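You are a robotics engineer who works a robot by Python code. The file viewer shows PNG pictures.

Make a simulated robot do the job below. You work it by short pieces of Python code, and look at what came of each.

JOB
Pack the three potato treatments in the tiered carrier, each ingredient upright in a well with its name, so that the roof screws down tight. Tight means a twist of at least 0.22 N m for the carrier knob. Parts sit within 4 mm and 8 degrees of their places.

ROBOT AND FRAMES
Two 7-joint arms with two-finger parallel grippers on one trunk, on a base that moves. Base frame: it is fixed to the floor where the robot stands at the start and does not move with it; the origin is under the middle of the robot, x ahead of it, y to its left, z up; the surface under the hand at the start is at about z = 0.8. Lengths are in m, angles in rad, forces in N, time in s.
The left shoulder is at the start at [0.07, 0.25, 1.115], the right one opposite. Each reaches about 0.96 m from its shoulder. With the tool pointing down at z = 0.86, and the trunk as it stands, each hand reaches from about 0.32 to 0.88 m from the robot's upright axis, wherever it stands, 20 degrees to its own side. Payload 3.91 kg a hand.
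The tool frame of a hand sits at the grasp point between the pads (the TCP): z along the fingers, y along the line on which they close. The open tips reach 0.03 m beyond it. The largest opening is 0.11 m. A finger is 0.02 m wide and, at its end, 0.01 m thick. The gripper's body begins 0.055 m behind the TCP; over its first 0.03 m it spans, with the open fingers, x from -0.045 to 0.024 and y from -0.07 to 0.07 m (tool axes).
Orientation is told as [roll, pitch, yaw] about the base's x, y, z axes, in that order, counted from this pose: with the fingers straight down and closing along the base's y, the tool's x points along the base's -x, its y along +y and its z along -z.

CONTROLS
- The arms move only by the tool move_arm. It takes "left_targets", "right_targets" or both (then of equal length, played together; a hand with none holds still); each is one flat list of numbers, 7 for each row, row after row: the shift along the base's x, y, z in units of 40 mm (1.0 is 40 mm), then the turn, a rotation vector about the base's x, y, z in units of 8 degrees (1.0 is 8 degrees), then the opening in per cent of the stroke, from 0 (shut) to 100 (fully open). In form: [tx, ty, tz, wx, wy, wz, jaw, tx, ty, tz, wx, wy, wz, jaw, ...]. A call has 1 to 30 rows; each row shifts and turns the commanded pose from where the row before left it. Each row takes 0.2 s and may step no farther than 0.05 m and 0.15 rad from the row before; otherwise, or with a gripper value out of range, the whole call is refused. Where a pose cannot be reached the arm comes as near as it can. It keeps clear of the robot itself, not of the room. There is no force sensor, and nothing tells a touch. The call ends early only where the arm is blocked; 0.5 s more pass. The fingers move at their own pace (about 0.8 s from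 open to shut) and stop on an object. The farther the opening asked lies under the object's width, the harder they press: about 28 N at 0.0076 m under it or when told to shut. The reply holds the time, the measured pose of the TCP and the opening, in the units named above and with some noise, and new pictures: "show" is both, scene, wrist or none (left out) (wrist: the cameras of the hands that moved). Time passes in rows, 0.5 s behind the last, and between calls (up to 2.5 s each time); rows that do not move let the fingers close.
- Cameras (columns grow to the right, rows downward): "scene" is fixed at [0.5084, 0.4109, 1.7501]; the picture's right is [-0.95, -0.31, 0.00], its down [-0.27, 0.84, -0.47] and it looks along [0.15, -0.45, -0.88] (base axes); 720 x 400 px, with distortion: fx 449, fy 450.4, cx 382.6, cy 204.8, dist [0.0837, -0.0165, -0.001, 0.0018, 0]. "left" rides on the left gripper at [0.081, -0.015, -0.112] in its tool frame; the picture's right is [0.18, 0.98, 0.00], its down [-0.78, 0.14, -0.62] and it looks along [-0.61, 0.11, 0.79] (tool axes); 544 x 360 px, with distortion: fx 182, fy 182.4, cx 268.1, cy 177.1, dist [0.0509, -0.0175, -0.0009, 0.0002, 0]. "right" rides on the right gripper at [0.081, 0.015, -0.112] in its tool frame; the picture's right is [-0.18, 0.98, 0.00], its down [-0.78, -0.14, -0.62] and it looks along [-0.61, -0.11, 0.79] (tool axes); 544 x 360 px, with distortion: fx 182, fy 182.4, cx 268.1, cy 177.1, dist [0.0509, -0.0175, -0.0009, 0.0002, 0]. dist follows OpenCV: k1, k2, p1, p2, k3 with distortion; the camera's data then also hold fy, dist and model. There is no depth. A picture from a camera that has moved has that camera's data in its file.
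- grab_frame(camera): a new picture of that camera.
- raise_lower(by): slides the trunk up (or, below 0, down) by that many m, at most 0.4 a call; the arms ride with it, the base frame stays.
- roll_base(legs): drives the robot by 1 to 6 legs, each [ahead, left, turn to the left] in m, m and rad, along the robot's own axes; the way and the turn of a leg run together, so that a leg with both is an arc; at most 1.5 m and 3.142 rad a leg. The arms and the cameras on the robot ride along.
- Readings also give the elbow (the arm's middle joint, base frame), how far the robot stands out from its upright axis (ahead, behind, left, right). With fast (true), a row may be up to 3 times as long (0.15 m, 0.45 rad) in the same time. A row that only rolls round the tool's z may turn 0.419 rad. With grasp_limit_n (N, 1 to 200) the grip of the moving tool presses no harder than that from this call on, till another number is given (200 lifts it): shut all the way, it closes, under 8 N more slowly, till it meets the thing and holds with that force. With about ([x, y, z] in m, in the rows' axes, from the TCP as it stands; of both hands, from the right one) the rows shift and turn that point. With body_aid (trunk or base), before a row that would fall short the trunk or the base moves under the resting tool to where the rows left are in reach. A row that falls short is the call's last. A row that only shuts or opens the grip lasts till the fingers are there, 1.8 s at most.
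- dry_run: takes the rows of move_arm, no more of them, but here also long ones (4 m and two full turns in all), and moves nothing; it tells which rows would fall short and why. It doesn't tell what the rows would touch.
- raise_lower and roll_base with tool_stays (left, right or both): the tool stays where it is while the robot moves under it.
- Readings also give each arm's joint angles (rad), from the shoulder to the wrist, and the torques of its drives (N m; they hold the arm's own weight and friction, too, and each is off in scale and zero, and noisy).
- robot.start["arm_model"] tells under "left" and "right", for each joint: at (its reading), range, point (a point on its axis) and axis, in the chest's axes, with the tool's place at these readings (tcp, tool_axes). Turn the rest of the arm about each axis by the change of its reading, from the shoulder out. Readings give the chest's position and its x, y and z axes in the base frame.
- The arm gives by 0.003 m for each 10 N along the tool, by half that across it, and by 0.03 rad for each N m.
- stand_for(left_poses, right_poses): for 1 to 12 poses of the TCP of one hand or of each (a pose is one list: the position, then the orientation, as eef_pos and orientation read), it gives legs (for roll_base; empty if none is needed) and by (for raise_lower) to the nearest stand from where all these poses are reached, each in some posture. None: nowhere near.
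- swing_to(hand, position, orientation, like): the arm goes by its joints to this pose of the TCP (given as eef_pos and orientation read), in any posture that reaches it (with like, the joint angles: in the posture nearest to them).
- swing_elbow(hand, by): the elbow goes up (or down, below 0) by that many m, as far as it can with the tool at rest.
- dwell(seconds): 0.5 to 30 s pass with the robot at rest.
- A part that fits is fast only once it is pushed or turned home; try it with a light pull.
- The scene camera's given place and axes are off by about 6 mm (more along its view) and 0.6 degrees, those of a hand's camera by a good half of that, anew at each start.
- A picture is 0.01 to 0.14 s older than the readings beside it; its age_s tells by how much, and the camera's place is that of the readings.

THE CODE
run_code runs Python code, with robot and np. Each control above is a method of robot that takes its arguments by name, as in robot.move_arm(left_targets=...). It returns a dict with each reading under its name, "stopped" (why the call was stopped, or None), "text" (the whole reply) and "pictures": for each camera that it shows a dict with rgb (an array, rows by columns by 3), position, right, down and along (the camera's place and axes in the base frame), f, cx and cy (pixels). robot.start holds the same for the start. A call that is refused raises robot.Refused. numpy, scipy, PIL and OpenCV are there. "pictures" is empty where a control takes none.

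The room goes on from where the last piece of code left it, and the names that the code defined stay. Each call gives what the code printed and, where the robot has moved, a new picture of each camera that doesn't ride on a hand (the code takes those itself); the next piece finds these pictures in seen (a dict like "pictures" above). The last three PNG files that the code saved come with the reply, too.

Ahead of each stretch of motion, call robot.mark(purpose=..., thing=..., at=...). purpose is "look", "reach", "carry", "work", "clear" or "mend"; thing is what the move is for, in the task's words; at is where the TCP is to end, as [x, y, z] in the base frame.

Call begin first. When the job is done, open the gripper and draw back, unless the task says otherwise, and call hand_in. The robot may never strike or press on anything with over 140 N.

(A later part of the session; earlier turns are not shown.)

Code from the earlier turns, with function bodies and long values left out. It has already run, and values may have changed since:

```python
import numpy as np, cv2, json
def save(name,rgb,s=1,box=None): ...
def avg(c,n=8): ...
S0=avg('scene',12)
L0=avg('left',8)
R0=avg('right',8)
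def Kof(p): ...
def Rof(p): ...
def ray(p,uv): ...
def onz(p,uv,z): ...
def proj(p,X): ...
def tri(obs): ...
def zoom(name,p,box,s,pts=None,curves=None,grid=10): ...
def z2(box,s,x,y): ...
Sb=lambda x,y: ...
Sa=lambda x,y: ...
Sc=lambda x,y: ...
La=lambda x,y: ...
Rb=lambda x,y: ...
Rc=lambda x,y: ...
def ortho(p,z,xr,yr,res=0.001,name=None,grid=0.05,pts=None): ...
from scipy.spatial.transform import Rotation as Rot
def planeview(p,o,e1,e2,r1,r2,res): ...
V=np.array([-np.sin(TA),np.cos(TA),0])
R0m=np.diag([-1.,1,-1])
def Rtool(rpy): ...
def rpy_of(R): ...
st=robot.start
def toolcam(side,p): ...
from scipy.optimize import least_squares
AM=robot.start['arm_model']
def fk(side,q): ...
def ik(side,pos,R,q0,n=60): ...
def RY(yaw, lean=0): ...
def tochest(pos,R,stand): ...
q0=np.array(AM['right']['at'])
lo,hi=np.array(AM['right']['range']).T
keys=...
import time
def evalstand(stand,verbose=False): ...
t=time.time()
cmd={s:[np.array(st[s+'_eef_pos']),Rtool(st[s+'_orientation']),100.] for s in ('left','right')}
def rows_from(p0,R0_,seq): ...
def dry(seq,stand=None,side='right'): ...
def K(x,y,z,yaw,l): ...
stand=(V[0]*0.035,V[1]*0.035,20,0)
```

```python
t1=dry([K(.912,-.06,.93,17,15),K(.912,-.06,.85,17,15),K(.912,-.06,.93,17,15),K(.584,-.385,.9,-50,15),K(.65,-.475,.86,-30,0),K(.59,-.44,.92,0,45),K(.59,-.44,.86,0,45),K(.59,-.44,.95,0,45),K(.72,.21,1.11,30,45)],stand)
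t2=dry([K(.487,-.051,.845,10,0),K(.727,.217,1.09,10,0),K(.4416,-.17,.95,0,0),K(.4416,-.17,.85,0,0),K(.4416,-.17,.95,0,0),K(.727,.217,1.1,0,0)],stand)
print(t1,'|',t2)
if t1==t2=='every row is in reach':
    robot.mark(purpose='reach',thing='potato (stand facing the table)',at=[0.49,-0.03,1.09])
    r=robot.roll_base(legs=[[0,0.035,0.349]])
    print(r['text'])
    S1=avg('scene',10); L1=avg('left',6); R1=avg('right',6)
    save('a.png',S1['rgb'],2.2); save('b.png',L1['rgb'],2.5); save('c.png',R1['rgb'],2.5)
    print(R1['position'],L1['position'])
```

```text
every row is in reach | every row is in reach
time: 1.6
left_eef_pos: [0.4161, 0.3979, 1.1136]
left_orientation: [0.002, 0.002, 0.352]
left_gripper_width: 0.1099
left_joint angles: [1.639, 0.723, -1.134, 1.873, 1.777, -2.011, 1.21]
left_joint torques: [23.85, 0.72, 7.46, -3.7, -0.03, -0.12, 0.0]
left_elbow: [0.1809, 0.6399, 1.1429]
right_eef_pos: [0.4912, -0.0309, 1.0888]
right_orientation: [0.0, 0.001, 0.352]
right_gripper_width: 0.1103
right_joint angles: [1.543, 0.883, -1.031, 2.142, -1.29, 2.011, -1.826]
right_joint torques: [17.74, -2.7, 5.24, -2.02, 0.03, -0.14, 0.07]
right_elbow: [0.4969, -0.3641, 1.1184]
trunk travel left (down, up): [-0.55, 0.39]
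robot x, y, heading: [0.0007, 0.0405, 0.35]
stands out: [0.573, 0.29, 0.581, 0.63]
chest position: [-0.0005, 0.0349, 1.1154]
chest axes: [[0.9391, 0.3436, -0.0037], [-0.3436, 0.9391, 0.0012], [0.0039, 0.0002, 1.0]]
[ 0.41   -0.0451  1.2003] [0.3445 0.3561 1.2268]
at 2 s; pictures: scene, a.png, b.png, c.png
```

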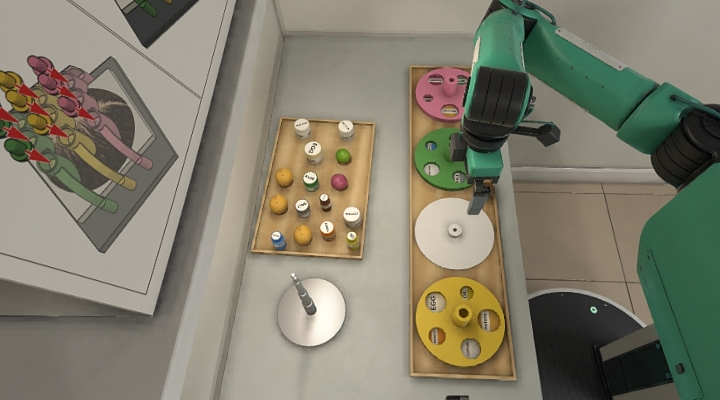

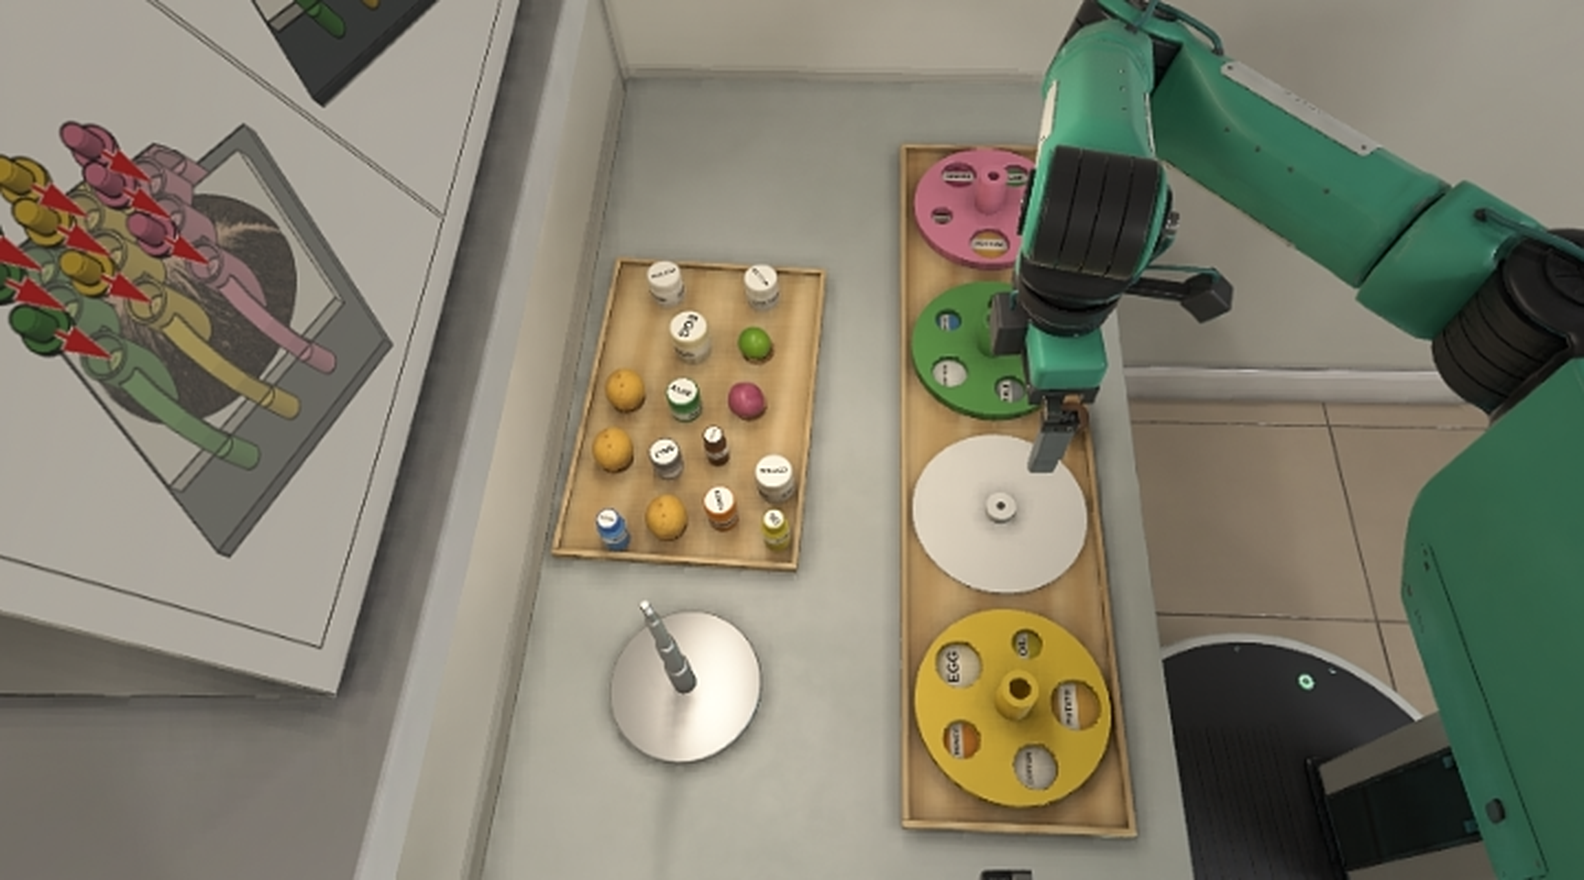

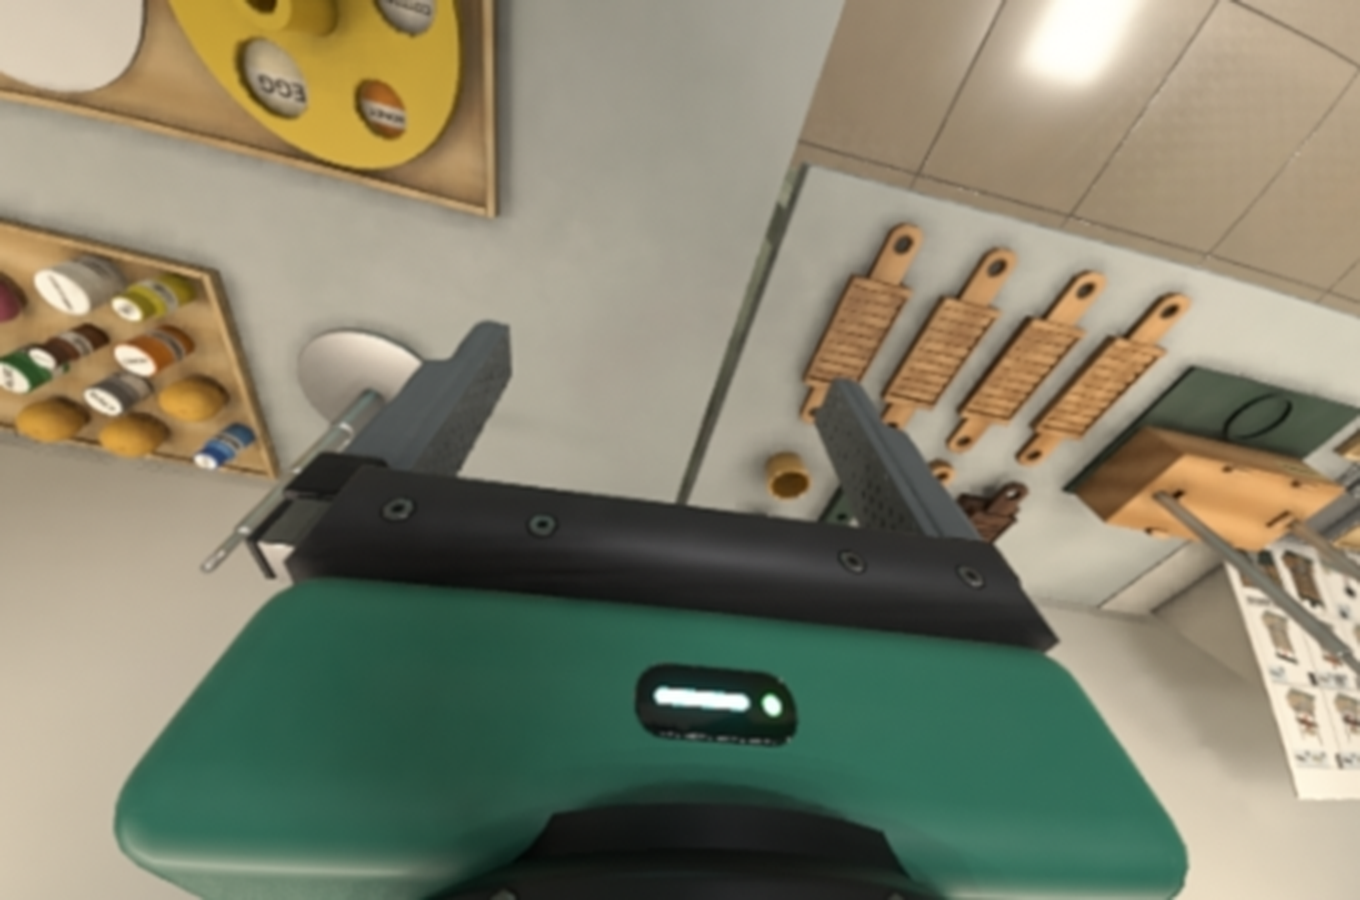

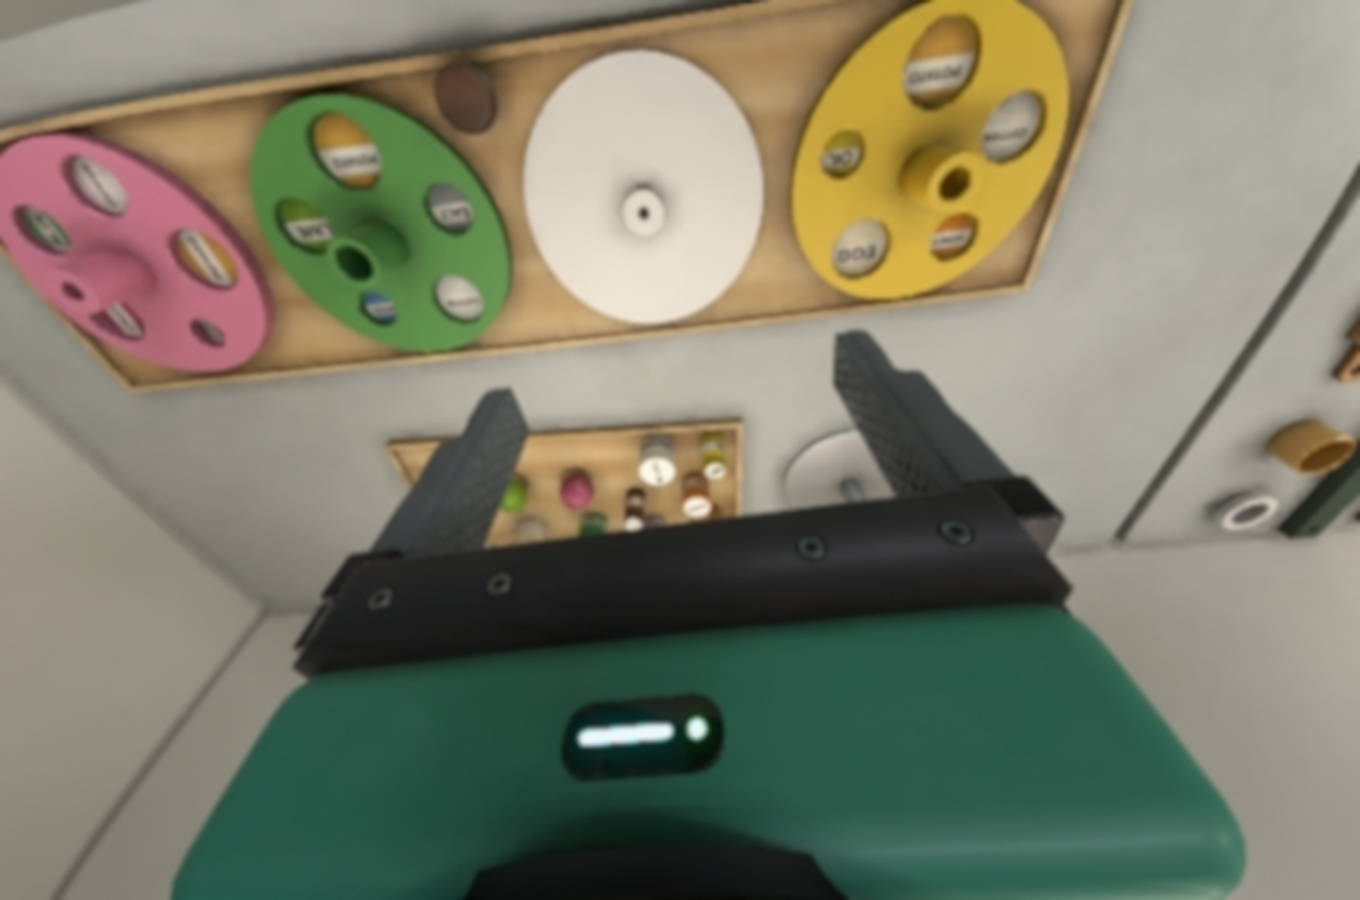

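```python
def circ(c,r,n=72,a0=0,a1=2*np.pi):
    a=np.linspace(a0,a1,n,endpoint=False); return np.c_[c[0]+r*np.cos(a),c[1]+r*np.sin(a),np.full(n,c[2])]
zoom('a.png',S1,(405,190,520,380),7)
q=toolcam('right',R1)
fl=[]
for s in (-1,1):
    w=0.0551*s
    for x in (-0.01,0.01): fl.append(proj(q,np.c_[np.full(15,x),np.full(15,w),np.linspace(-0.04,0.03,15)]))
    fl.append(proj(q,np.c_[np.linspace(-.01,.01,6),np.full(6,w),np.full(6,0.03)]))
    fl.append(proj(q,np.c_[np.full(7,0.01),np.full(7,w+0.01*s),np.linspace(0.0,0.03,7)]))
zoom('b.png',R1,(140,115,420,235),5,curves=fl)
zoom('c.png',L1,(0,80,200,240),7)
```

```text
at 2 s; pictures: a.png, b.png, c.png
```

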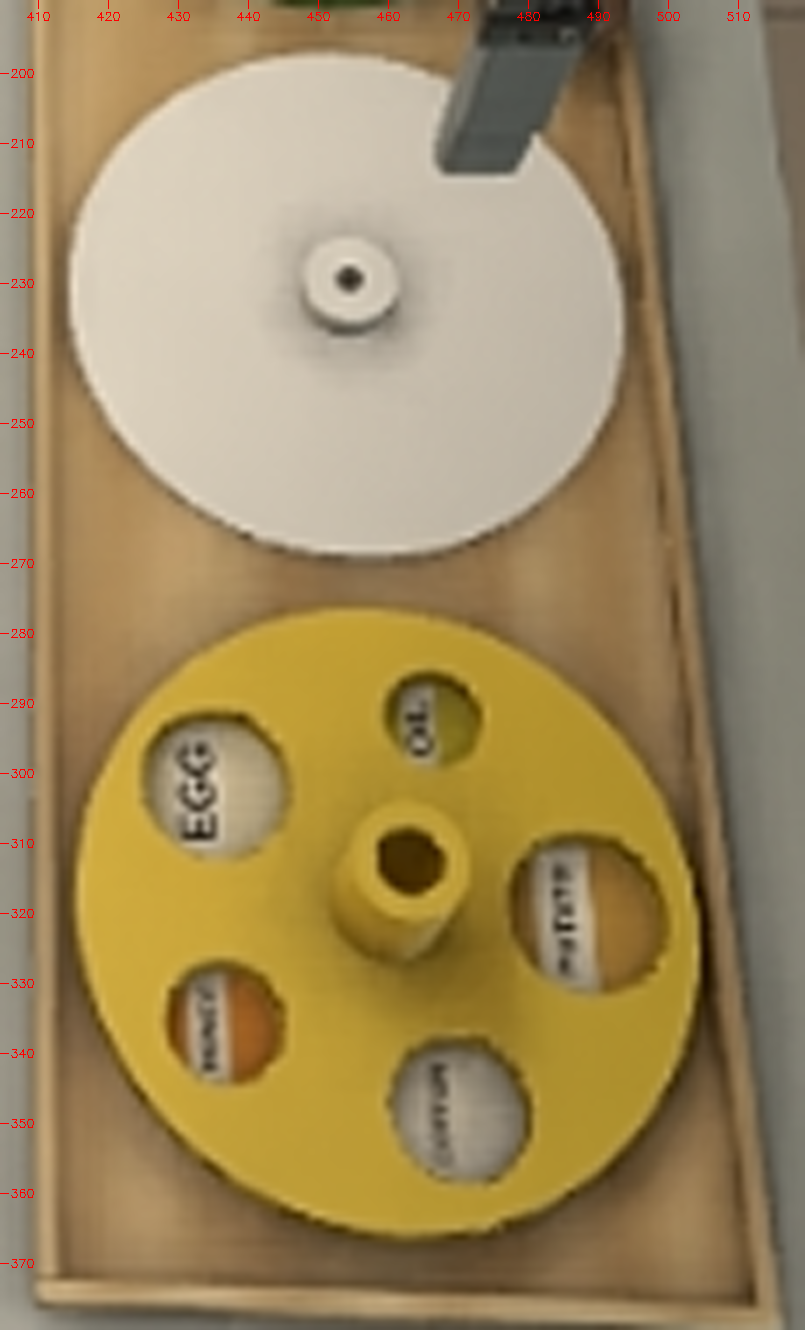

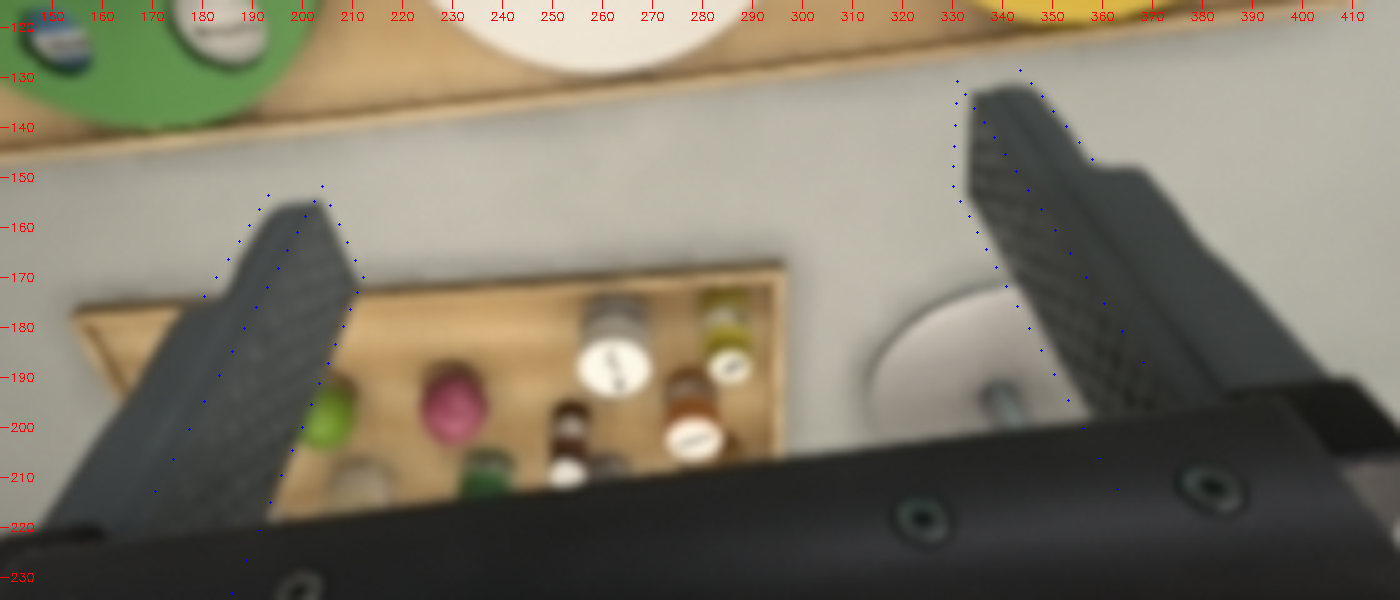

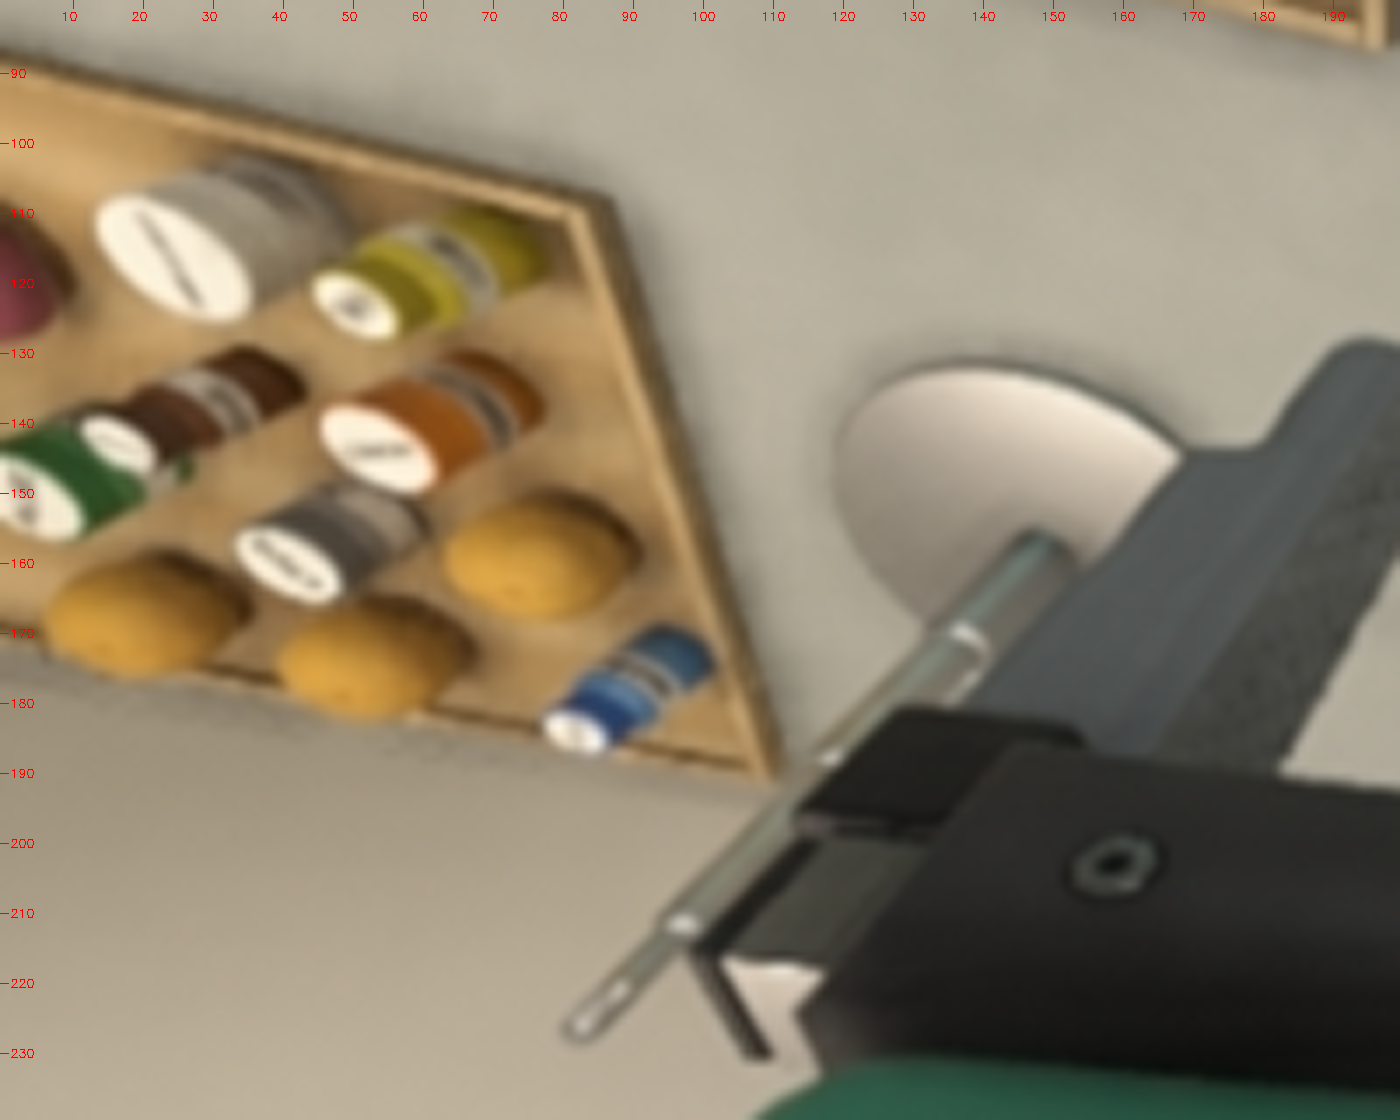

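```python
VW={'S0':S0,'S1':S1,'L0':L0,'L1':L1,'R0':R0,'R1':R1}
CAL={'S':np.zeros(6),'L':np.zeros(6),'R':np.zeros(6)}; VC={}
def corr(p,d):
    q=dict(p); M=Rof(p); q['position']=np.array(p['position'])+M.T@d[:3]
    M=Rot.from_rotvec(d[3:]).as_matrix()@M; q['right'],q['down'],q['along']=M; return q
def cam(n): return corr(VW[n],CAL[n[0]]+VC.get(n,0))
S1a=lambda x,y:z2((405,190),7,x,y); R1b=lambda x,y:z2((140,115),5,x,y); L1c=lambda x,y:z2((0,80),7,x,y); F25=lambda x,y:z2((0,0),2.5,x,y); L0a=lambda x,y:z2((50,120),6,x,y)
PO={
'ghub':[('S0',Sb(429,722)),('R0',Rb(1054,712)),('R1',F25(355,263))],
'gsalt':[('S0',Sb(476,975)),('R0',Rb(1209,479)),('L0',La(236,165)),('R1',F25(449,208))],
'gsugar':[('S0',Sb(255,912)),('R0',Rb(1229,709)),('L0',La(323,381)),('R1',F25(459,299))],
'gwater':[('S0',Sb(248,724)),('R0',Rb(1020,801)),('L0',La(163,408)),('R1',F25(379,308))],
'gpot':[('S0',Sb(595,823)),('R0',Rb(948,433)),('R1',F25(345,150))],
'roofhole':[('R0',Rc(324,472)),('L0',La(648,169)),('S1',S1a(349,279)),('R1',F25(643,212))],
'yhub':[('R0',Rc(1118,173)),('L0',La(1210,73)),('S1',S1a(411,861)),('R1',F25(955,182))],
'yegg':[('R0',Rc(827,364)),('L0',La(1159,272)),('S1',S1a(215,784)),('R1',F25(861,249)),('L1',F25(272,78))],
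'yhoney':[('L0',La(1346,246)),('S1',S1a(225,1022)),('L1',F25(381,108))],
'yoil':[('R0',Rc(775,195)),('S1',S1a(433,720)),('R1',F25(842,154))],
'phub':[('S0',Sb(411,199)),('R1',F25(73,291))],
'ppot':[('S0',Sb(399,445)),('R0',Rb(620,815)),('R1',F25(204,258))],
'pbrown':[('S0',Sb(226,345)),('R0',Rb(620,986)),('R1',F25(207,332))],
'knob':[('S0',Sb(698,1072)),('R0',Rb(1300,180)),('R1',F25(466,99))],
'oil':[('S0',Sa(893,1046)),('R0',Rc(519,911)),('R1',R1b(730,367)),('L1',L1c(355,305))],
'honey':[('S0',Sa(696,976)),('L0',L0a(873,334)),('R1',R1b(694,439)),('L1',L1c(379,449))],
'cotton':[('S0',Sa(893,870)),('R1',R1b(614,367)),('L1',L1c(174,258))],
'brown':[('S0',Sa(673,739)),('R1',R1b(567,474)),('L1',L1c(118,443))],
'salt':[('S0',Sa(497,802)),('L1',L1c(288,565))],
'water':[('S0',Sa(289,1046)),('L1',L1c(577,731))],
'aloe':[('S0',Sa(562,582)),('L1',L1c(25,493))],
'jarB':[('S0',Sa(846,170)),('L0',L0a(205,347))],
'posttop':[('S0',Sc(264,158)),('L1',L1c(581,1027))],
'pot3':[('S0',Sa(503,1038)),('L1',L1c(535,562))],
'pot2':[('S0',Sa(308,793)),('L1',L1c(368,660))],
'pot1':[('S0',Sa(353,577)),('L1',L1c(138,619))],
'lime':[('S0',Sa(824,406)),('L0',L0a(411,308))],
'onion':[('S0',Sa(794,614)),('R1',R1b(454,409))],
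}
names=list(PO); wv=[n for n in VW if n[0]!='S']
X0=np.array([tri([(VW[v],u) for v,u in PO[k]])[0] for k in names])
def res(x):
    c={'S':x[:6],'L':x[6:12],'R':x[12:18]}; vc={n:x[18+6*i:24+6*i] for i,n in enumerate(wv)}
    X=x[18+6*len(wv):].reshape(-1,3); cs={n:corr(VW[n],c[n[0]]+vc.get(n,0)) for n in VW}
    r=[x[:3]/0.005,x[3:6]/0.008,x[6:9]/0.003,x[9:12]/0.005,x[12:15]/0.003,x[15:18]/0.005]
    for n in wv: r+= [vc[n][:3]/0.0007,vc[n][3:]/0.0015]
    for k,Xi in zip(names,X):
        for v,u in PO[k]: r.append((proj(cs[v],Xi)-u)/0.3)
    return np.concatenate(r)
sol=least_squares(res,np.r_[np.zeros(18+6*len(wv)),X0.ravel()],loss='soft_l1',x_scale=0.001)
x=sol.x; CAL={'S':x[:6].copy(),'L':x[6:12].copy(),'R':x[12:18].copy()}; VC={n:x[18+6*i:24+6*i].copy() for i,n in enumerate(wv)}
PX=dict(zip(names,x[18+6*len(wv):].reshape(-1,3)))
np.set_printoptions(precision=4,suppress=True,linewidth=160)
print(CAL,VC)
for k in names: print(k,PX[k],[np.round(proj(cam(v),PX[k])-u,1) for v,u in PO[k]])
```

```text
{'S': array([0.0019, 0.0039, 0.0013, 0.0002, 0.0006, 0.0004]), 'L': array([-0.0009,  0.0014,  0.0002, -0.0005,  0.003 , -0.0023]), 'R': array([ 0.0003,  0.0006,  0.0001, -0.0007, -0.0037,  0.0004])} {'L0': array([-0.0001,  0.    , -0.    , -0.0001, -0.0007,  0.0005]), 'L1': array([ 0.    ,  0.    ,  0.    ,  0.0001,  0.001 , -0.0008]), 'R0': array([-0.0001,  0.    ,  0.0001,  0.0003,  0.0008, -0.0008]), 'R1': array([ 0.0001,  0.    , -0.0001, -0.0003, -0.0013,  0.0008])}
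ghub [ 0.5446 -0.2412  0.8704] [array([-0.3,  0.2]), array([0.1, 0.1]), array([-0.2, -0.1])]
gsalt [ 0.5111 -0.1934  0.8197] [array([-0.3, -0.1]), array([ 0. , -0.1]), array([-0.1, -0. ]), array([ 0.1, -0. ])]
gsugar [ 0.5796 -0.1941  0.8204] [array([-0.1, -0. ]), array([ 0.1, -0.2]), array([-0.1,  0.2]), array([-0.1, -0.2])]
gwater [ 0.5999 -0.2602  0.8212] [array([0. , 0.1]), array([0.1, 0. ]), array([ 0.1, -0.1]), array([-0.2,  0.1])]
gpot [ 0.4876 -0.2592  0.8187] [array([0.4, 0. ]), array([-0.1, -0. ]), array([0.1, 0.2])]
roofhole [ 0.4872 -0.0509  0.8232] [array([-0.1, -0. ]), array([ 0. , -0.2]), array([-0.1, -0.1]), array([0.1, 0.2])]
yhub [0.4295 0.141  0.8686] [array([ 0. , -0.1]), array([-0. , -0.1]), array([-0.1,  0. ]), array([-0.1,  0.2])]
yegg [0.4849 0.1213 0.8193] [array([0.1, 0.1]), array([0.1, 0.3]), array([ 0.3, -0.1]), array([-0.1, -0.2]), array([0., 0.])]
yhoney [0.4649 0.1874 0.8185] [array([-0.1, -0. ]), array([ 0.2, -0. ]), array([0. , 0.2])]
yoil [0.4285 0.0819 0.8195] [array([-0.1,  0.1]), array([-0. , -0.1]), array([ 0.3, -0.1])]
phub [ 0.5998 -0.4382  0.8714] [array([ 0., -0.]), array([ 0., -0.])]
ppot [ 0.5821 -0.382   0.8222] [array([ 0.2, -0. ]), array([-0.1, -0.1]), array([0. , 0.2])]
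pbrown [ 0.6476 -0.4055  0.8223] [array([ 0.1, -0.1]), array([-0. ,  0.1]), array([ 0.1, -0.1])]
knob [ 0.4414 -0.1681  0.8382] [array([-0.2,  0.2]), array([0.1, 0. ]), array([-0.2, -0.1])]
oil [0.6961 0.0509 0.8599] [array([0.1, 0.1]), array([-0.1,  0.3]), array([ 0.2, -0.1]), array([0. , 0.1])]
honey [0.757  0.0456 0.852 ] [array([-0.2,  0.3]), array([-0.3,  0. ]), array([0.1, 0. ]), array([-0. , -0.1])]
cotton [ 0.7178 -0.0049  0.8468] [array([-0.1,  0.2]), array([-0.1,  0.1]), array([-0.1, -0.1])]
brown [ 0.7885 -0.0195  0.8587] [array([-0.,  0.]), array([0., 0.]), array([-0. , -0.1])]
salt [0.8323 0.0096 0.8465] [array([-0.2,  0.2]), array([-0.1, -0.1])]
water [0.8509 0.1017 0.8605] [array([-0.,  0.]), array([-0., -0.])]
aloe [ 0.843  -0.0642  0.8462] [array([-0.1,  0.1]), array([-0.1, -0.1])]
jarB [ 0.8146 -0.2302  0.8503] [array([ 0.2, -0.2]), array([0.2, 0. ])]
posttop [0.7289 0.2167 1.0279] [array([ 0. , -0.1]), array([0.1, 0. ])]
pot3 [0.8068 0.0707 0.8311] [array([-0.,  0.]), array([-0., -0.])]
pot2 [0.8907 0.0155 0.8304] [array([ 0.2, -0.2]), array([0.2, 0.1])]
pot1 [ 0.9076 -0.0542  0.8325] [array([ 0.1, -0.1]), array([0., 0.])]
lime [ 0.7973 -0.1588  0.828 ] [array([ 0.1, -0.1]), array([0.1, 0. ])]
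onion [ 0.7801 -0.0862  0.8275] [array([-0. , -0.1]), array([ 0.1, -0.1])]
at 2 s; pictures: none, as the robot has not moved
```

```python
from scipy.ndimage import map_coordinates, gaussian_filter1d
def edges(p,pts3,tan3,rad=2.5,sig=1.5,minG=4):
    uv=proj(p,pts3); t=proj(p,pts3+1e-4*tan3)-uv; t/=np.linalg.norm(t,axis=1,keepdims=True); n=np.c_[-t[:,1],t[:,0]]
    s=np.arange(-rad-1,rad+1.01,0.1); H,W=p['rgb'].shape[:2]
    G=uv[:,None,:]+s[None,:,None]*n[:,None,:]
    img=p['rgb'].astype(np.float32)
    prof=np.stack([cv2.remap(img[...,c],G[...,0].astype(np.float32),G[...,1].astype(np.float32),cv2.INTER_CUBIC) for c in range(3)],-1)
    g=np.linalg.norm(gaussian_filter1d(prof,4,axis=1,order=1)*10,axis=2)
    sc=g*np.exp(-0.5*(s/sig/1.5)**2); sc[:,np.abs(s)>rad]=0
    out=[];keep=[]
    for i in range(len(uv)):
        if not(4<uv[i,0]<W-5 and 4<uv[i,1]<H-5): continue
        loc=np.where((g[i,1:-1]>=g[i,:-2])&(g[i,1:-1]>g[i,2:]))[0]+1
        loc=loc[np.abs(s[loc])<rad]
        if len(loc)==0: continue
        j=loc[np.argmax(sc[i,loc])]
        if g[i,j]<minG: continue
        out.append(uv[i]+s[j]*n[i]); keep.append(i)
    return np.array(out).reshape(-1,2),np.array(keep,int)
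def circ_edges(p,c,r,n=48,rad=2.0,a0=0,a1=2*np.pi,**kw):
    a=np.linspace(a0,a1,n,endpoint=False)
    return edges(p,circ(c,r,n,a0,a1),np.c_[-np.sin(a),np.cos(a),0*a],rad,**kw)[0]
def fitc(p,c,r,rads=(2.5,1.5),n=48,fixr=False):
    c=np.array(c,float)
    for rad in rads:
        e=circ_edges(p,c,r,n,rad)
        if len(e)<8: return c,r,9,0
        W=onz(p,e,c[2])
        f=lambda x:(np.hypot(W[:,0]-x[0],W[:,1]-x[1])-(r if fixr else x[2]))*1000
        s=least_squares(f,[c[0],c[1],r],loss='cauchy',f_scale=0.5,x_scale=0.001)
        c[:2]=s.x[:2]; r=r if fixr else s.x[2]
    return c,r,np.median(np.abs(s.fun)),len(e)
TI={'green':[0.5442,-0.2412,np.radians(197.4)],'yellow':[0.4295,0.141,np.radians(196.5)],'pink':[0.5998,-0.4382,np.radians(107)]}
WN={'green':['potato','lime','water','sugar','salt'],'yellow':['potato','oil','egg','honey','cotton'],'pink':['potato','white','aloe','onion','brown']}
WR={'potato':.024,'lime':.020,'water':.0155,'sugar':.021,'salt':.019,'oil':.0155,'egg':.023,'honey':.018,'cotton':.022,'white':.021,'aloe':.0195,'onion':.022,'brown':.013}
ZT=0.820
def well(t,k,R=0.059):
    i=WN[t].index(k); a=TI[t][2]+i*2*np.pi/5
    return np.array([TI[t][0]+R*np.cos(a),TI[t][1]+R*np.sin(a),ZT])
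vis={'green':['S0','R0','R1'],'yellow':['S1','L0','R1'],'pink':['S0','R1']}
cv={v:[] for v in VW}
for t in TI:
    for v in vis[t]:
        c,r,e,n=fitc(cam(v),[TI[t][0],TI[t][1],ZT],0.091,n=120); print(t,v,'rim',c,round(r,4),round(e,2),n); cv[v].append(proj(cam(v),circ(c,r)))
    for k in WN[t]:
        for v in vis[t]:
            c,r,e,n=fitc(cam(v),well(t,k),WR[k]); d=c[:2]-TI[t][:2]
            print('  ',k,v,c[:2],round(r,4),round(e,2),n,'R %.4f a %.1f'%(np.hypot(*d),np.degrees(np.arctan2(d[1],d[0]))%72)); cv[v].append(proj(cam(v),circ(c,r,30)))
zoom('a.png',R1,(0,0,440,160),3.5,curves=cv['R1'])
zoom('b.png',S0,(400,55,520,210),8,curves=cv['S0'])
```

```text
green S0 rim [ 0.5442 -0.2428  0.82  ] 0.09 0.25 120
green R0 rim [ 0.5453 -0.2421  0.82  ] 0.0898 0.45 119
green R1 rim [ 0.5456 -0.2428  0.82  ] 0.0904 0.45 120
   potato S0 [ 0.4883 -0.2598] 0.0227 0.52 47 R 0.0589 a 54.4
   potato R0 [ 0.4889 -0.2568] 0.0224 0.66 46 R 0.0575 a 51.7
   potato R1 [ 0.489  -0.2594] 0.0232 0.28 48 R 0.0581 a 54.2
   lime S0 [ 0.543  -0.2999] 0.0202 0.37 46 R 0.0588 a 52.8
   lime R0 [ 0.5443 -0.3011] 0.0201 0.25 48 R 0.0599 a 54.1
   lime R1 [ 0.5443 -0.3018] 0.0193 0.35 48 R 0.0606 a 54.1
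   water S0 [ 0.5999 -0.2616] 0.015 0.29 48 R 0.0593 a 51.9
   water R0 [ 0.6009 -0.2604] 0.0146 0.41 47 R 0.0598 a 53.3
   water R1 [ 0.6013 -0.2621] 0.0147 0.28 47 R 0.0608 a 51.9
   sugar S0 [ 0.5794 -0.1922] 0.0174 0.35 48 R 0.0604 a 54.3
   sugar R0 [ 0.5778 -0.1955] 0.0176 0.33 48 R 0.0568 a 53.7
   sugar R1 [ 0.5788 -0.1936] 0.0176 0.25 48 R 0.0588 a 53.9
   salt S0 [ 0.511  -0.1933] 0.0174 0.39 48 R 0.0583 a 52.7
   salt R0 [ 0.5118 -0.193 ] 0.0176 0.39 48 R 0.0581 a 51.9
   salt R1 [ 0.512 -0.194] 0.0176 0.17 47 R 0.0572 a 52.3
yellow S1 rim [0.4296 0.1408 0.82  ] 0.0902 0.18 120
yellow L0 rim [0.43   0.1406 0.82  ] 0.09 0.16 66
yellow R1 rim [0.4299 0.1413 0.82  ] 0.0903 0.21 104
   potato S1 [0.3733 0.124 ] 0.0234 0.21 48 R 0.0588 a 52.9
   potato L0 [0.3729 0.1242] 0.024 9 0 R 0.0590 a 52.5
   potato R1 [0.374  0.1237] 0.023 0.17 48 R 0.0581 a 53.3
   oil S1 [0.4286 0.0818] 0.0147 0.19 48 R 0.0593 a 53.2
   oil L0 [0.4286 0.0818] 0.0148 0.11 27 R 0.0593 a 53.2
   oil R1 [0.4291 0.0819] 0.0147 0.36 48 R 0.0591 a 53.6
   egg S1 [0.4856 0.1214] 0.0226 0.32 48 R 0.0595 a 52.7
   egg L0 [0.4854 0.1213] 0.0229 0.22 48 R 0.0593 a 52.6
   egg R1 [0.4858 0.1213] 0.0225 0.23 48 R 0.0597 a 52.7
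   honey S1 [0.4654 0.1878] 0.0175 0.23 48 R 0.0589 a 52.5
   honey L0 [0.4656 0.1879] 0.0173 0.28 48 R 0.0591 a 52.4
   honey R1 [0.466  0.1875] 0.0171 0.28 48 R 0.0591 a 51.8
   cotton S1 [0.3964 0.1899] 0.0203 0.23 48 R 0.0590 a 52.1
   cotton L0 [0.3956 0.189 ] 0.0211 0.15 16 R 0.0587 a 53.2
   cotton R1 [0.3968 0.1888] 0.0202 0.11 48 R 0.0579 a 52.3
pink S0 rim [ 0.5997 -0.4418  0.82  ] 0.0901 0.33 119
pink R1 rim [ 0.6019 -0.4431  0.82  ] 0.0909 0.34 99
   potato S0 [ 0.5825 -0.3839] 0.0229 0.45 48 R 0.0570 a 35.7
   potato R1 [ 0.5846 -0.3847] 0.0228 0.49 48 R 0.0556 a 33.9
   white S0 [ 0.54   -0.4396] 0.0193 0.56 48 R 0.0598 a 37.3
   white R1 [ 0.542  -0.4401] 0.0197 0.41 48 R 0.0579 a 37.9
   aloe S0 [ 0.5796 -0.4963] 0.0182 0.5 46 R 0.0615 a 34.8
   aloe R1 [ 0.5816 -0.497 ] 0.0182 0.28 48 R 0.0616 a 36.8
   onion S0 [ 0.6462 -0.4769] 0.0204 0.54 48 R 0.0604 a 32.2
   onion R1 [ 0.6483 -0.4782] 0.0214 0.22 37 R 0.0629 a 32.5
   brown S0 [ 0.6479 -0.4073] 0.0131 0.28 48 R 0.0572 a 32.7
   brown R1 [ 0.6503 -0.4076] 0.0127 0.27 48 R 0.0591 a 31.2
at 2 s; pictures: a.png, b.png
```

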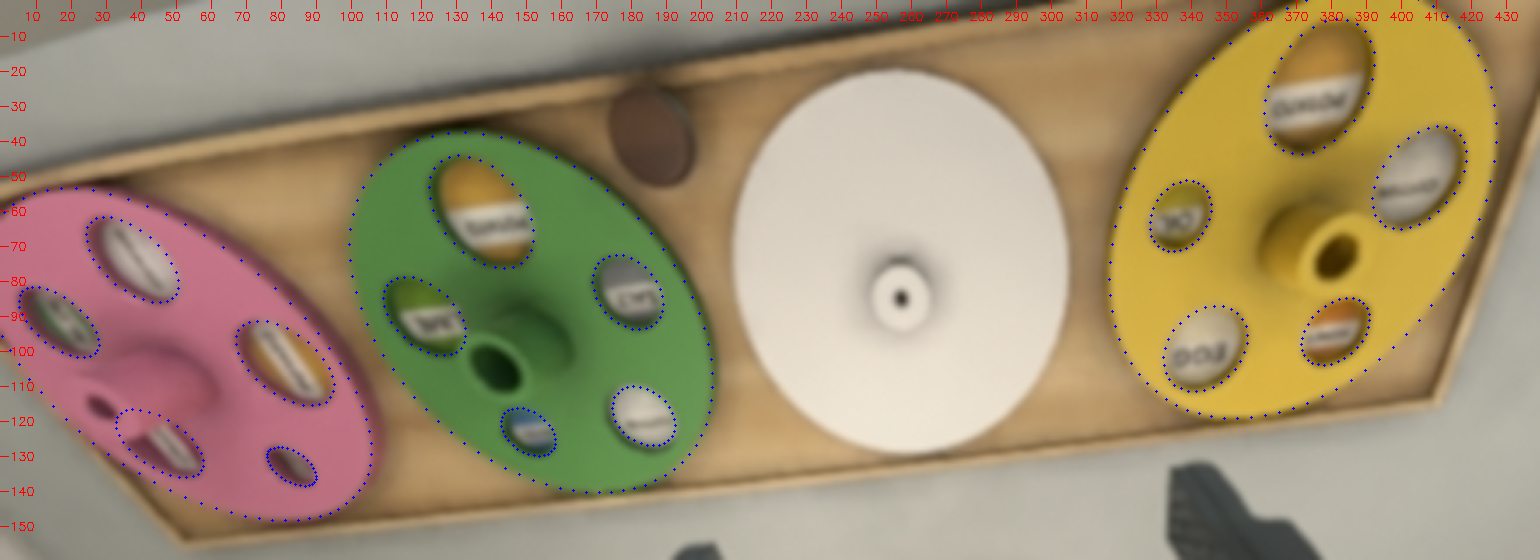

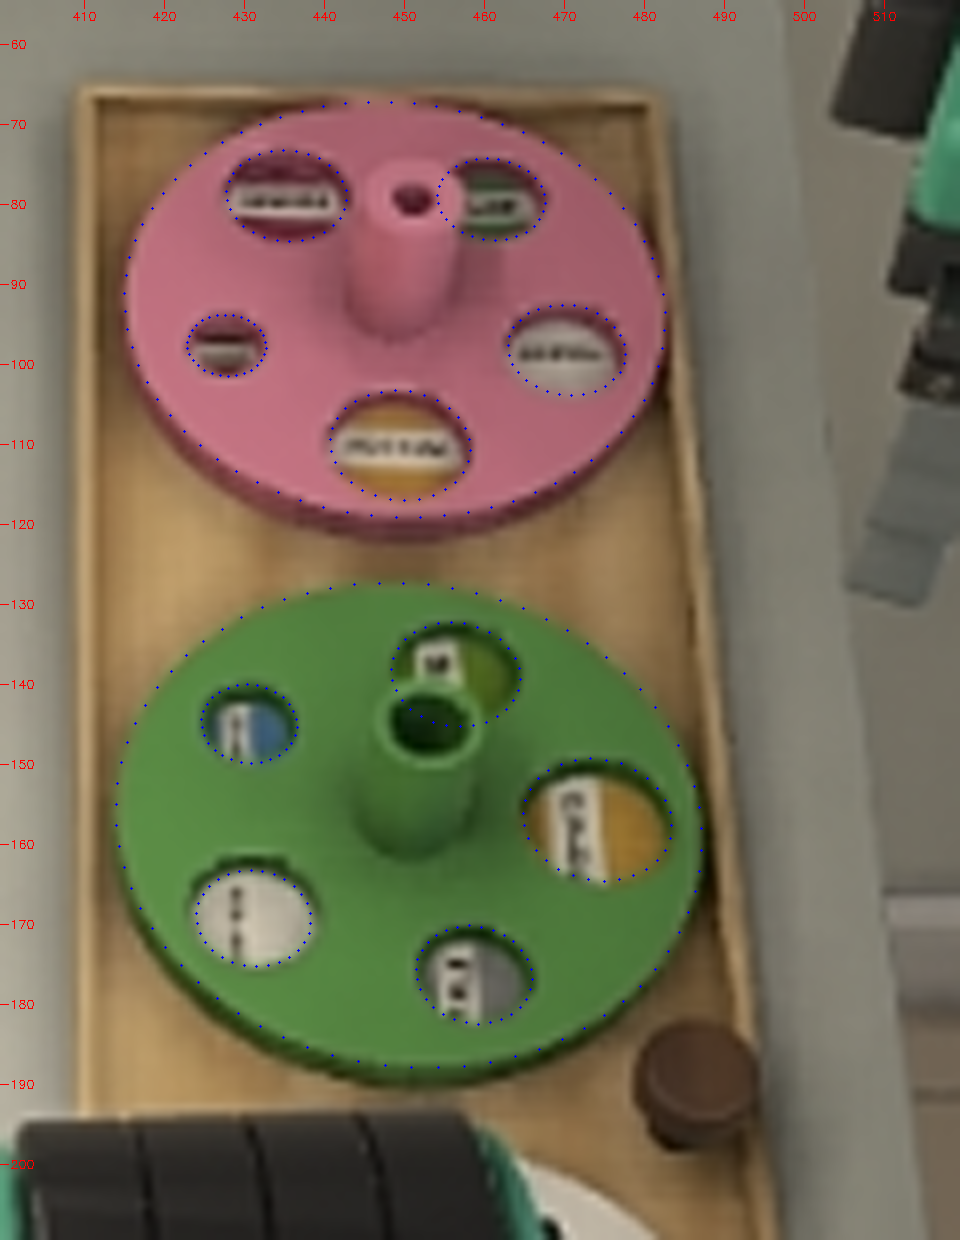

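```python
PR={}; PRI={}
def setp(k,v,pri=None):
    PR[k]=np.atleast_1d(np.array(v,float)).copy()
    if pri is not None: PRI[k]=(np.atleast_1d(np.array(pri[0],float))*np.ones(len(PR[k])),np.atleast_1d(np.array(pri[1],float))*np.ones(len(PR[k])))
setp('S',CAL['S'],(0,[.005]*3+[.008]*3)); setp('L',CAL['L'],(0,[.003]*3+[.005]*3)); setp('R',CAL['R'],(0,[.003]*3+[.005]*3))
def addview(n,p):
    VW[n]=p
    if n[0]!='S': setp('v'+n,np.zeros(6),(0,[.0006]*3+[.0015]*3))
for n in list(VW): addview(n,VW[n])
def cam(n,P=None):
    P=P or PR; return corr(VW[n],P[n[0]]+P.get('v'+n,0))
def camof(p,s='R'): return corr(p,PR[s])
setp('zt',0.8195); setp('Rw',0.059); setp('Rt',0.09); setp('zh',0.869)
setp('green',[0.5446,-0.2422,np.radians(197.0)]); setp('yellow',[0.4297,0.141,np.radians(196.7)]); setp('pink',[0.6005,-0.4415,np.radians(106.8)])
WR={'potato':.023,'lime':.020,'water':.0147,'sugar':.019,'salt':.0176,'oil':.0147,'egg':.0227,'honey':.0174,'cotton':.0203,'white':.0195,'aloe':.0183,'onion':.021,'brown':.013}
for k in WR: setp('wr_'+k,WR[k])
for t,r_ in (('green',.011),('yellow',.009),('pink',.0065)): setp('bore_'+t,r_)
def well(t,k,P=None):
    P=P or PR; a=P[t][2]+WN[t].index(k)*2*np.pi/5
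    return np.array([P[t][0]+P['Rw'][0]*np.cos(a),P[t][1]+P['Rw'][0]*np.sin(a),P['zt'][0]])
CI={}
for t in WN:
    CI['rim_'+t]=lambda P,t=t:(np.r_[P[t][:2],P['zt']],P['Rt'][0])
    CI['bore_'+t]=lambda P,t=t:(np.r_[P[t][:2],P['zh']],P['bore_'+t][0])
    for k in WN[t]: CI[t+'_'+k]=lambda P,t=t,k=k:(well(t,k,P),P['wr_'+k][0])
def freec(k,c,r):
    setp(k,np.r_[c,r]); CI[k]=lambda P,k=k:(P[k][:3],P[k][3])
freec('roof',[0.4872,-0.0509,0.81],0.09); freec('plate',[0.7275,0.2175,0.806],0.071); freec('knob',PX['knob'],0.019)
freec('roofhole',PX['roofhole'],0.004)
for k,r_ in (('oil',.0105),('honey',.015),('cotton',.019),('brown',.009),('salt',.015),('water',.0105),('aloe',.016),('jarB',.018)): freec(k,PX[k],r_)
freec('egg',onz(cam('S0'),Sa(583,347),0.858),0.02); freec('jarA',onz(cam('S0'),Sa(494,158),0.848),0.018)
PRI['egg']=(PR['egg'].copy(),np.array([1,1,.003,1])); PRI['jarA']=(PR['jarA'].copy(),np.array([1,1,.003,1]))
# gripper masks in the hand cameras (fully open)
def poly(pts): 
    m=np.zeros((360,544),np.uint8); cv2.fillPoly(m,[np.round(np.array(pts)/2.5).astype(np.int32)],1); return cv2.dilate(m,np.ones((7,7)))
GM={'R':poly([(175,900),(180,860),(295,680),(295,640),(345,556),(440,440),(462,435),(488,392),(510,388),(527,428),(487,547),(895,495),(835,382),(836,334),(865,330),(895,370),(922,373),(1005,477),(1030,478),(1063,515),(1072,590),(1245,840),(1245,900)]),
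    'L':poly([(420,900),(125,850),(115,810),(275,585),(245,540),(318,453),(352,452),(420,365),(450,358),(480,322),(508,324),(512,372),(460,475),(858,525),(815,420),(833,378),(852,380),(882,425),(905,430),(978,540),(995,543),(1058,640),(1187,855),(1180,900)])}
OB=[]  # (view, circle, sigma)
def ob(v,*cs):
    for c in cs: OB.append((v,c))
al=lambda t,skip=():['rim_'+t,'bore_'+t]+[t+'_'+k for k in WN[t] if k not in skip]
ob('S0',*al('green',('lime','sugar')),*al('pink',('aloe',)),'plate','knob','oil','honey','cotton','brown','salt','water','aloe','jarA','jarB','egg')
ob('S1',*al('yellow'),'roof','roofhole')
ob('R0',*al('green',('sugar',)),*al('pink',('onion',))[:1],'pink_potato','pink_aloe','pink_brown','roof','roofhole','knob','plate','rim_yellow','bore_yellow','yellow_egg','yellow_oil')
ob('R1',*al('green',('sugar','lime')),*al('pink',('onion',)),*al('yellow'),'roof','roofhole','knob','oil','honey','cotton','plate')
ob('L0',*al('yellow',('potato',)),'roof','roofhole','rim_green','green_salt','green_water','plate','honey','jarB')
ob('L1','rim_yellow','yellow_egg','yellow_honey','roof','plate','oil','honey','cotton','salt','water','brown','aloe')
MASK={}
def getedges(v,c,rad):
    p=cam(v); cc,r=CI[c](PR); px=r*p['f']/np.linalg.norm(cc-p['position']); n=int(np.clip(px*2.5,16,100))
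    a=np.linspace(0,2*np.pi,n,endpoint=False); X=circ(cc,r,n); T=np.c_[-np.sin(a),np.cos(a),0*a]
    e,k=edges(p,X,T,rad)
    if len(k) and v[0] in GM:
        m=MASK.get(v,GM[v[0]]); ok=m[np.round(e[:,1]).astype(int),np.round(e[:,0]).astype(int)]==0; e=e[ok];k=k[ok]
    if len(k)<5: return None
    t=proj(p,X[k]+1e-4*T[k])-proj(p,X[k]); t/=np.linalg.norm(t,axis=1,keepdims=True)
    return (v,c,a[k],e,np.c_[-t[:,1],t[:,0]])
EXTRA=[]
def BA(keys=None,obs=None,rad=1.5,show=False):
    E=[x for x in (getedges(v,c,rad) for v,c in (obs or OB)) if x]
    keys=keys or list(PR); sz=np.cumsum([0]+[len(PR[k]) for k in keys]); x0=np.concatenate([PR[k] for k in keys])
    vs=set(e[0] for e in E)
    def un(x):
        P=dict(PR); P.update({k:x[sz[i]:sz[i+1]] for i,k in enumerate(keys)}); return P
    def rr(P,parts=False):
        cs={v:cam(v,P) for v in vs}; out=[]; byv={}
        for i,(v,c,a,e,n) in enumerate(E):
            cc,r=CI[c](P); byv.setdefault(v,[]).append((i,np.c_[cc[0]+r*np.cos(a),cc[1]+r*np.sin(a),0*a+cc[2]]))
        out=[None]*len(E)
        for v,l in byv.items():
            uv=proj(cs[v],np.vstack([q for _,q in l])); j=0
            for i,q in l: out[i]=((uv[j:j+len(q)]-E[i][3])*E[i][4]).sum(1); j+=len(q)
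        return out
    def f(x):
        P=un(x); d=np.concatenate(rr(P))/0.3
        d=np.sign(d)*np.sqrt(np.log1p(d*d))*0.4
        ex=[g(P) for g in EXTRA]
        return np.concatenate([d]+[(P[k]-PRI[k][0])/PRI[k][1] for k in keys if k in PRI]+ex+[(x-x0)/0.05])
    s=least_squares(f,x0,x_scale=0.001,diff_step=None,max_nfev=15)
    PR.update({k:v.copy() for k,v in un(s.x).items()})
    R_=rr(PR); print('median px',np.median(np.abs(np.concatenate(R_))).round(3))
    if show:
        print([(e[0],e[1],round(float(np.median(np.abs(r))),2)) for e,r in zip(E,R_) if np.median(np.abs(r))>0.4])
    return s
t=time.time(); BA(rad=2.2); s=BA(rad=1.5,show=True); print(time.time()-t)
for k in PR: print(k,PR[k])
```

```text
median px 0.153
median px 0.15
[('R0', 'green_potato', 0.49), ('R0', 'plate', 0.4), ('L0', 'green_salt', 0.45)]
38.659385442733765
S [0.004  0.0035 0.0017 0.0006 0.0022 0.0012]
L [-0.0008  0.0027  0.001  -0.0061  0.0032 -0.0024]
R [ 0.0005  0.0002 -0.0002 -0.0017 -0.0033 -0.0002]
vL0 [ 0.     -0.      0.0001 -0.0003 -0.0006  0.0006]
vL1 [-0.      0.0001 -0.0001 -0.0002  0.0009 -0.0008]
vR0 [-0.0002  0.0002 -0.0001  0.0001  0.0011 -0.0008]
vR1 [ 0.0002 -0.0002  0.0001 -0.0003 -0.0014  0.0008]
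zt [0.8211]
Rw [0.0588]
Rt [0.0899]
zh [0.8695]
green [ 0.5441 -0.2419  3.4329]
yellow [0.4292 0.1406 3.4343]
pink [ 0.5997 -0.4402  1.8602]
wr_potato [0.023]
wr_lime [0.02]
wr_water [0.0147]
wr_sugar [0.019]
wr_salt [0.0173]
wr_oil [0.0145]
wr_egg [0.0223]
wr_honey [0.0171]
wr_cotton [0.0204]
wr_white [0.0196]
wr_aloe [0.0181]
wr_onion [0.0205]
wr_brown [0.0126]
bore_green [0.011]
bore_yellow [0.0089]
bore_pink [0.0061]
roof [ 0.4866 -0.0507  0.8124  0.0899]
plate [0.7264 0.2177 0.8102 0.0706]
knob [ 0.4406 -0.1687  0.8378  0.018 ]
roofhole [ 0.4866 -0.0505  0.8242  0.0036]
oil [0.6955 0.0506 0.8594 0.0099]
honey [0.7565 0.0451 0.8512 0.0147]
cotton [ 0.7171 -0.0046  0.8472  0.0184]
brown [ 0.7881 -0.0196  0.8581  0.009 ]
salt [0.8333 0.0083 0.8442 0.0142]
water [0.8509 0.1011 0.8592 0.0092]
aloe [ 0.8431 -0.0642  0.8459  0.0155]
jarB [ 0.8153 -0.2314  0.848   0.0183]
egg [ 0.8639 -0.1369  0.858   0.0199]
jarA [ 0.922  -0.2016  0.848   0.0181]
at 2 s; pictures: none, as the robot has not moved
```

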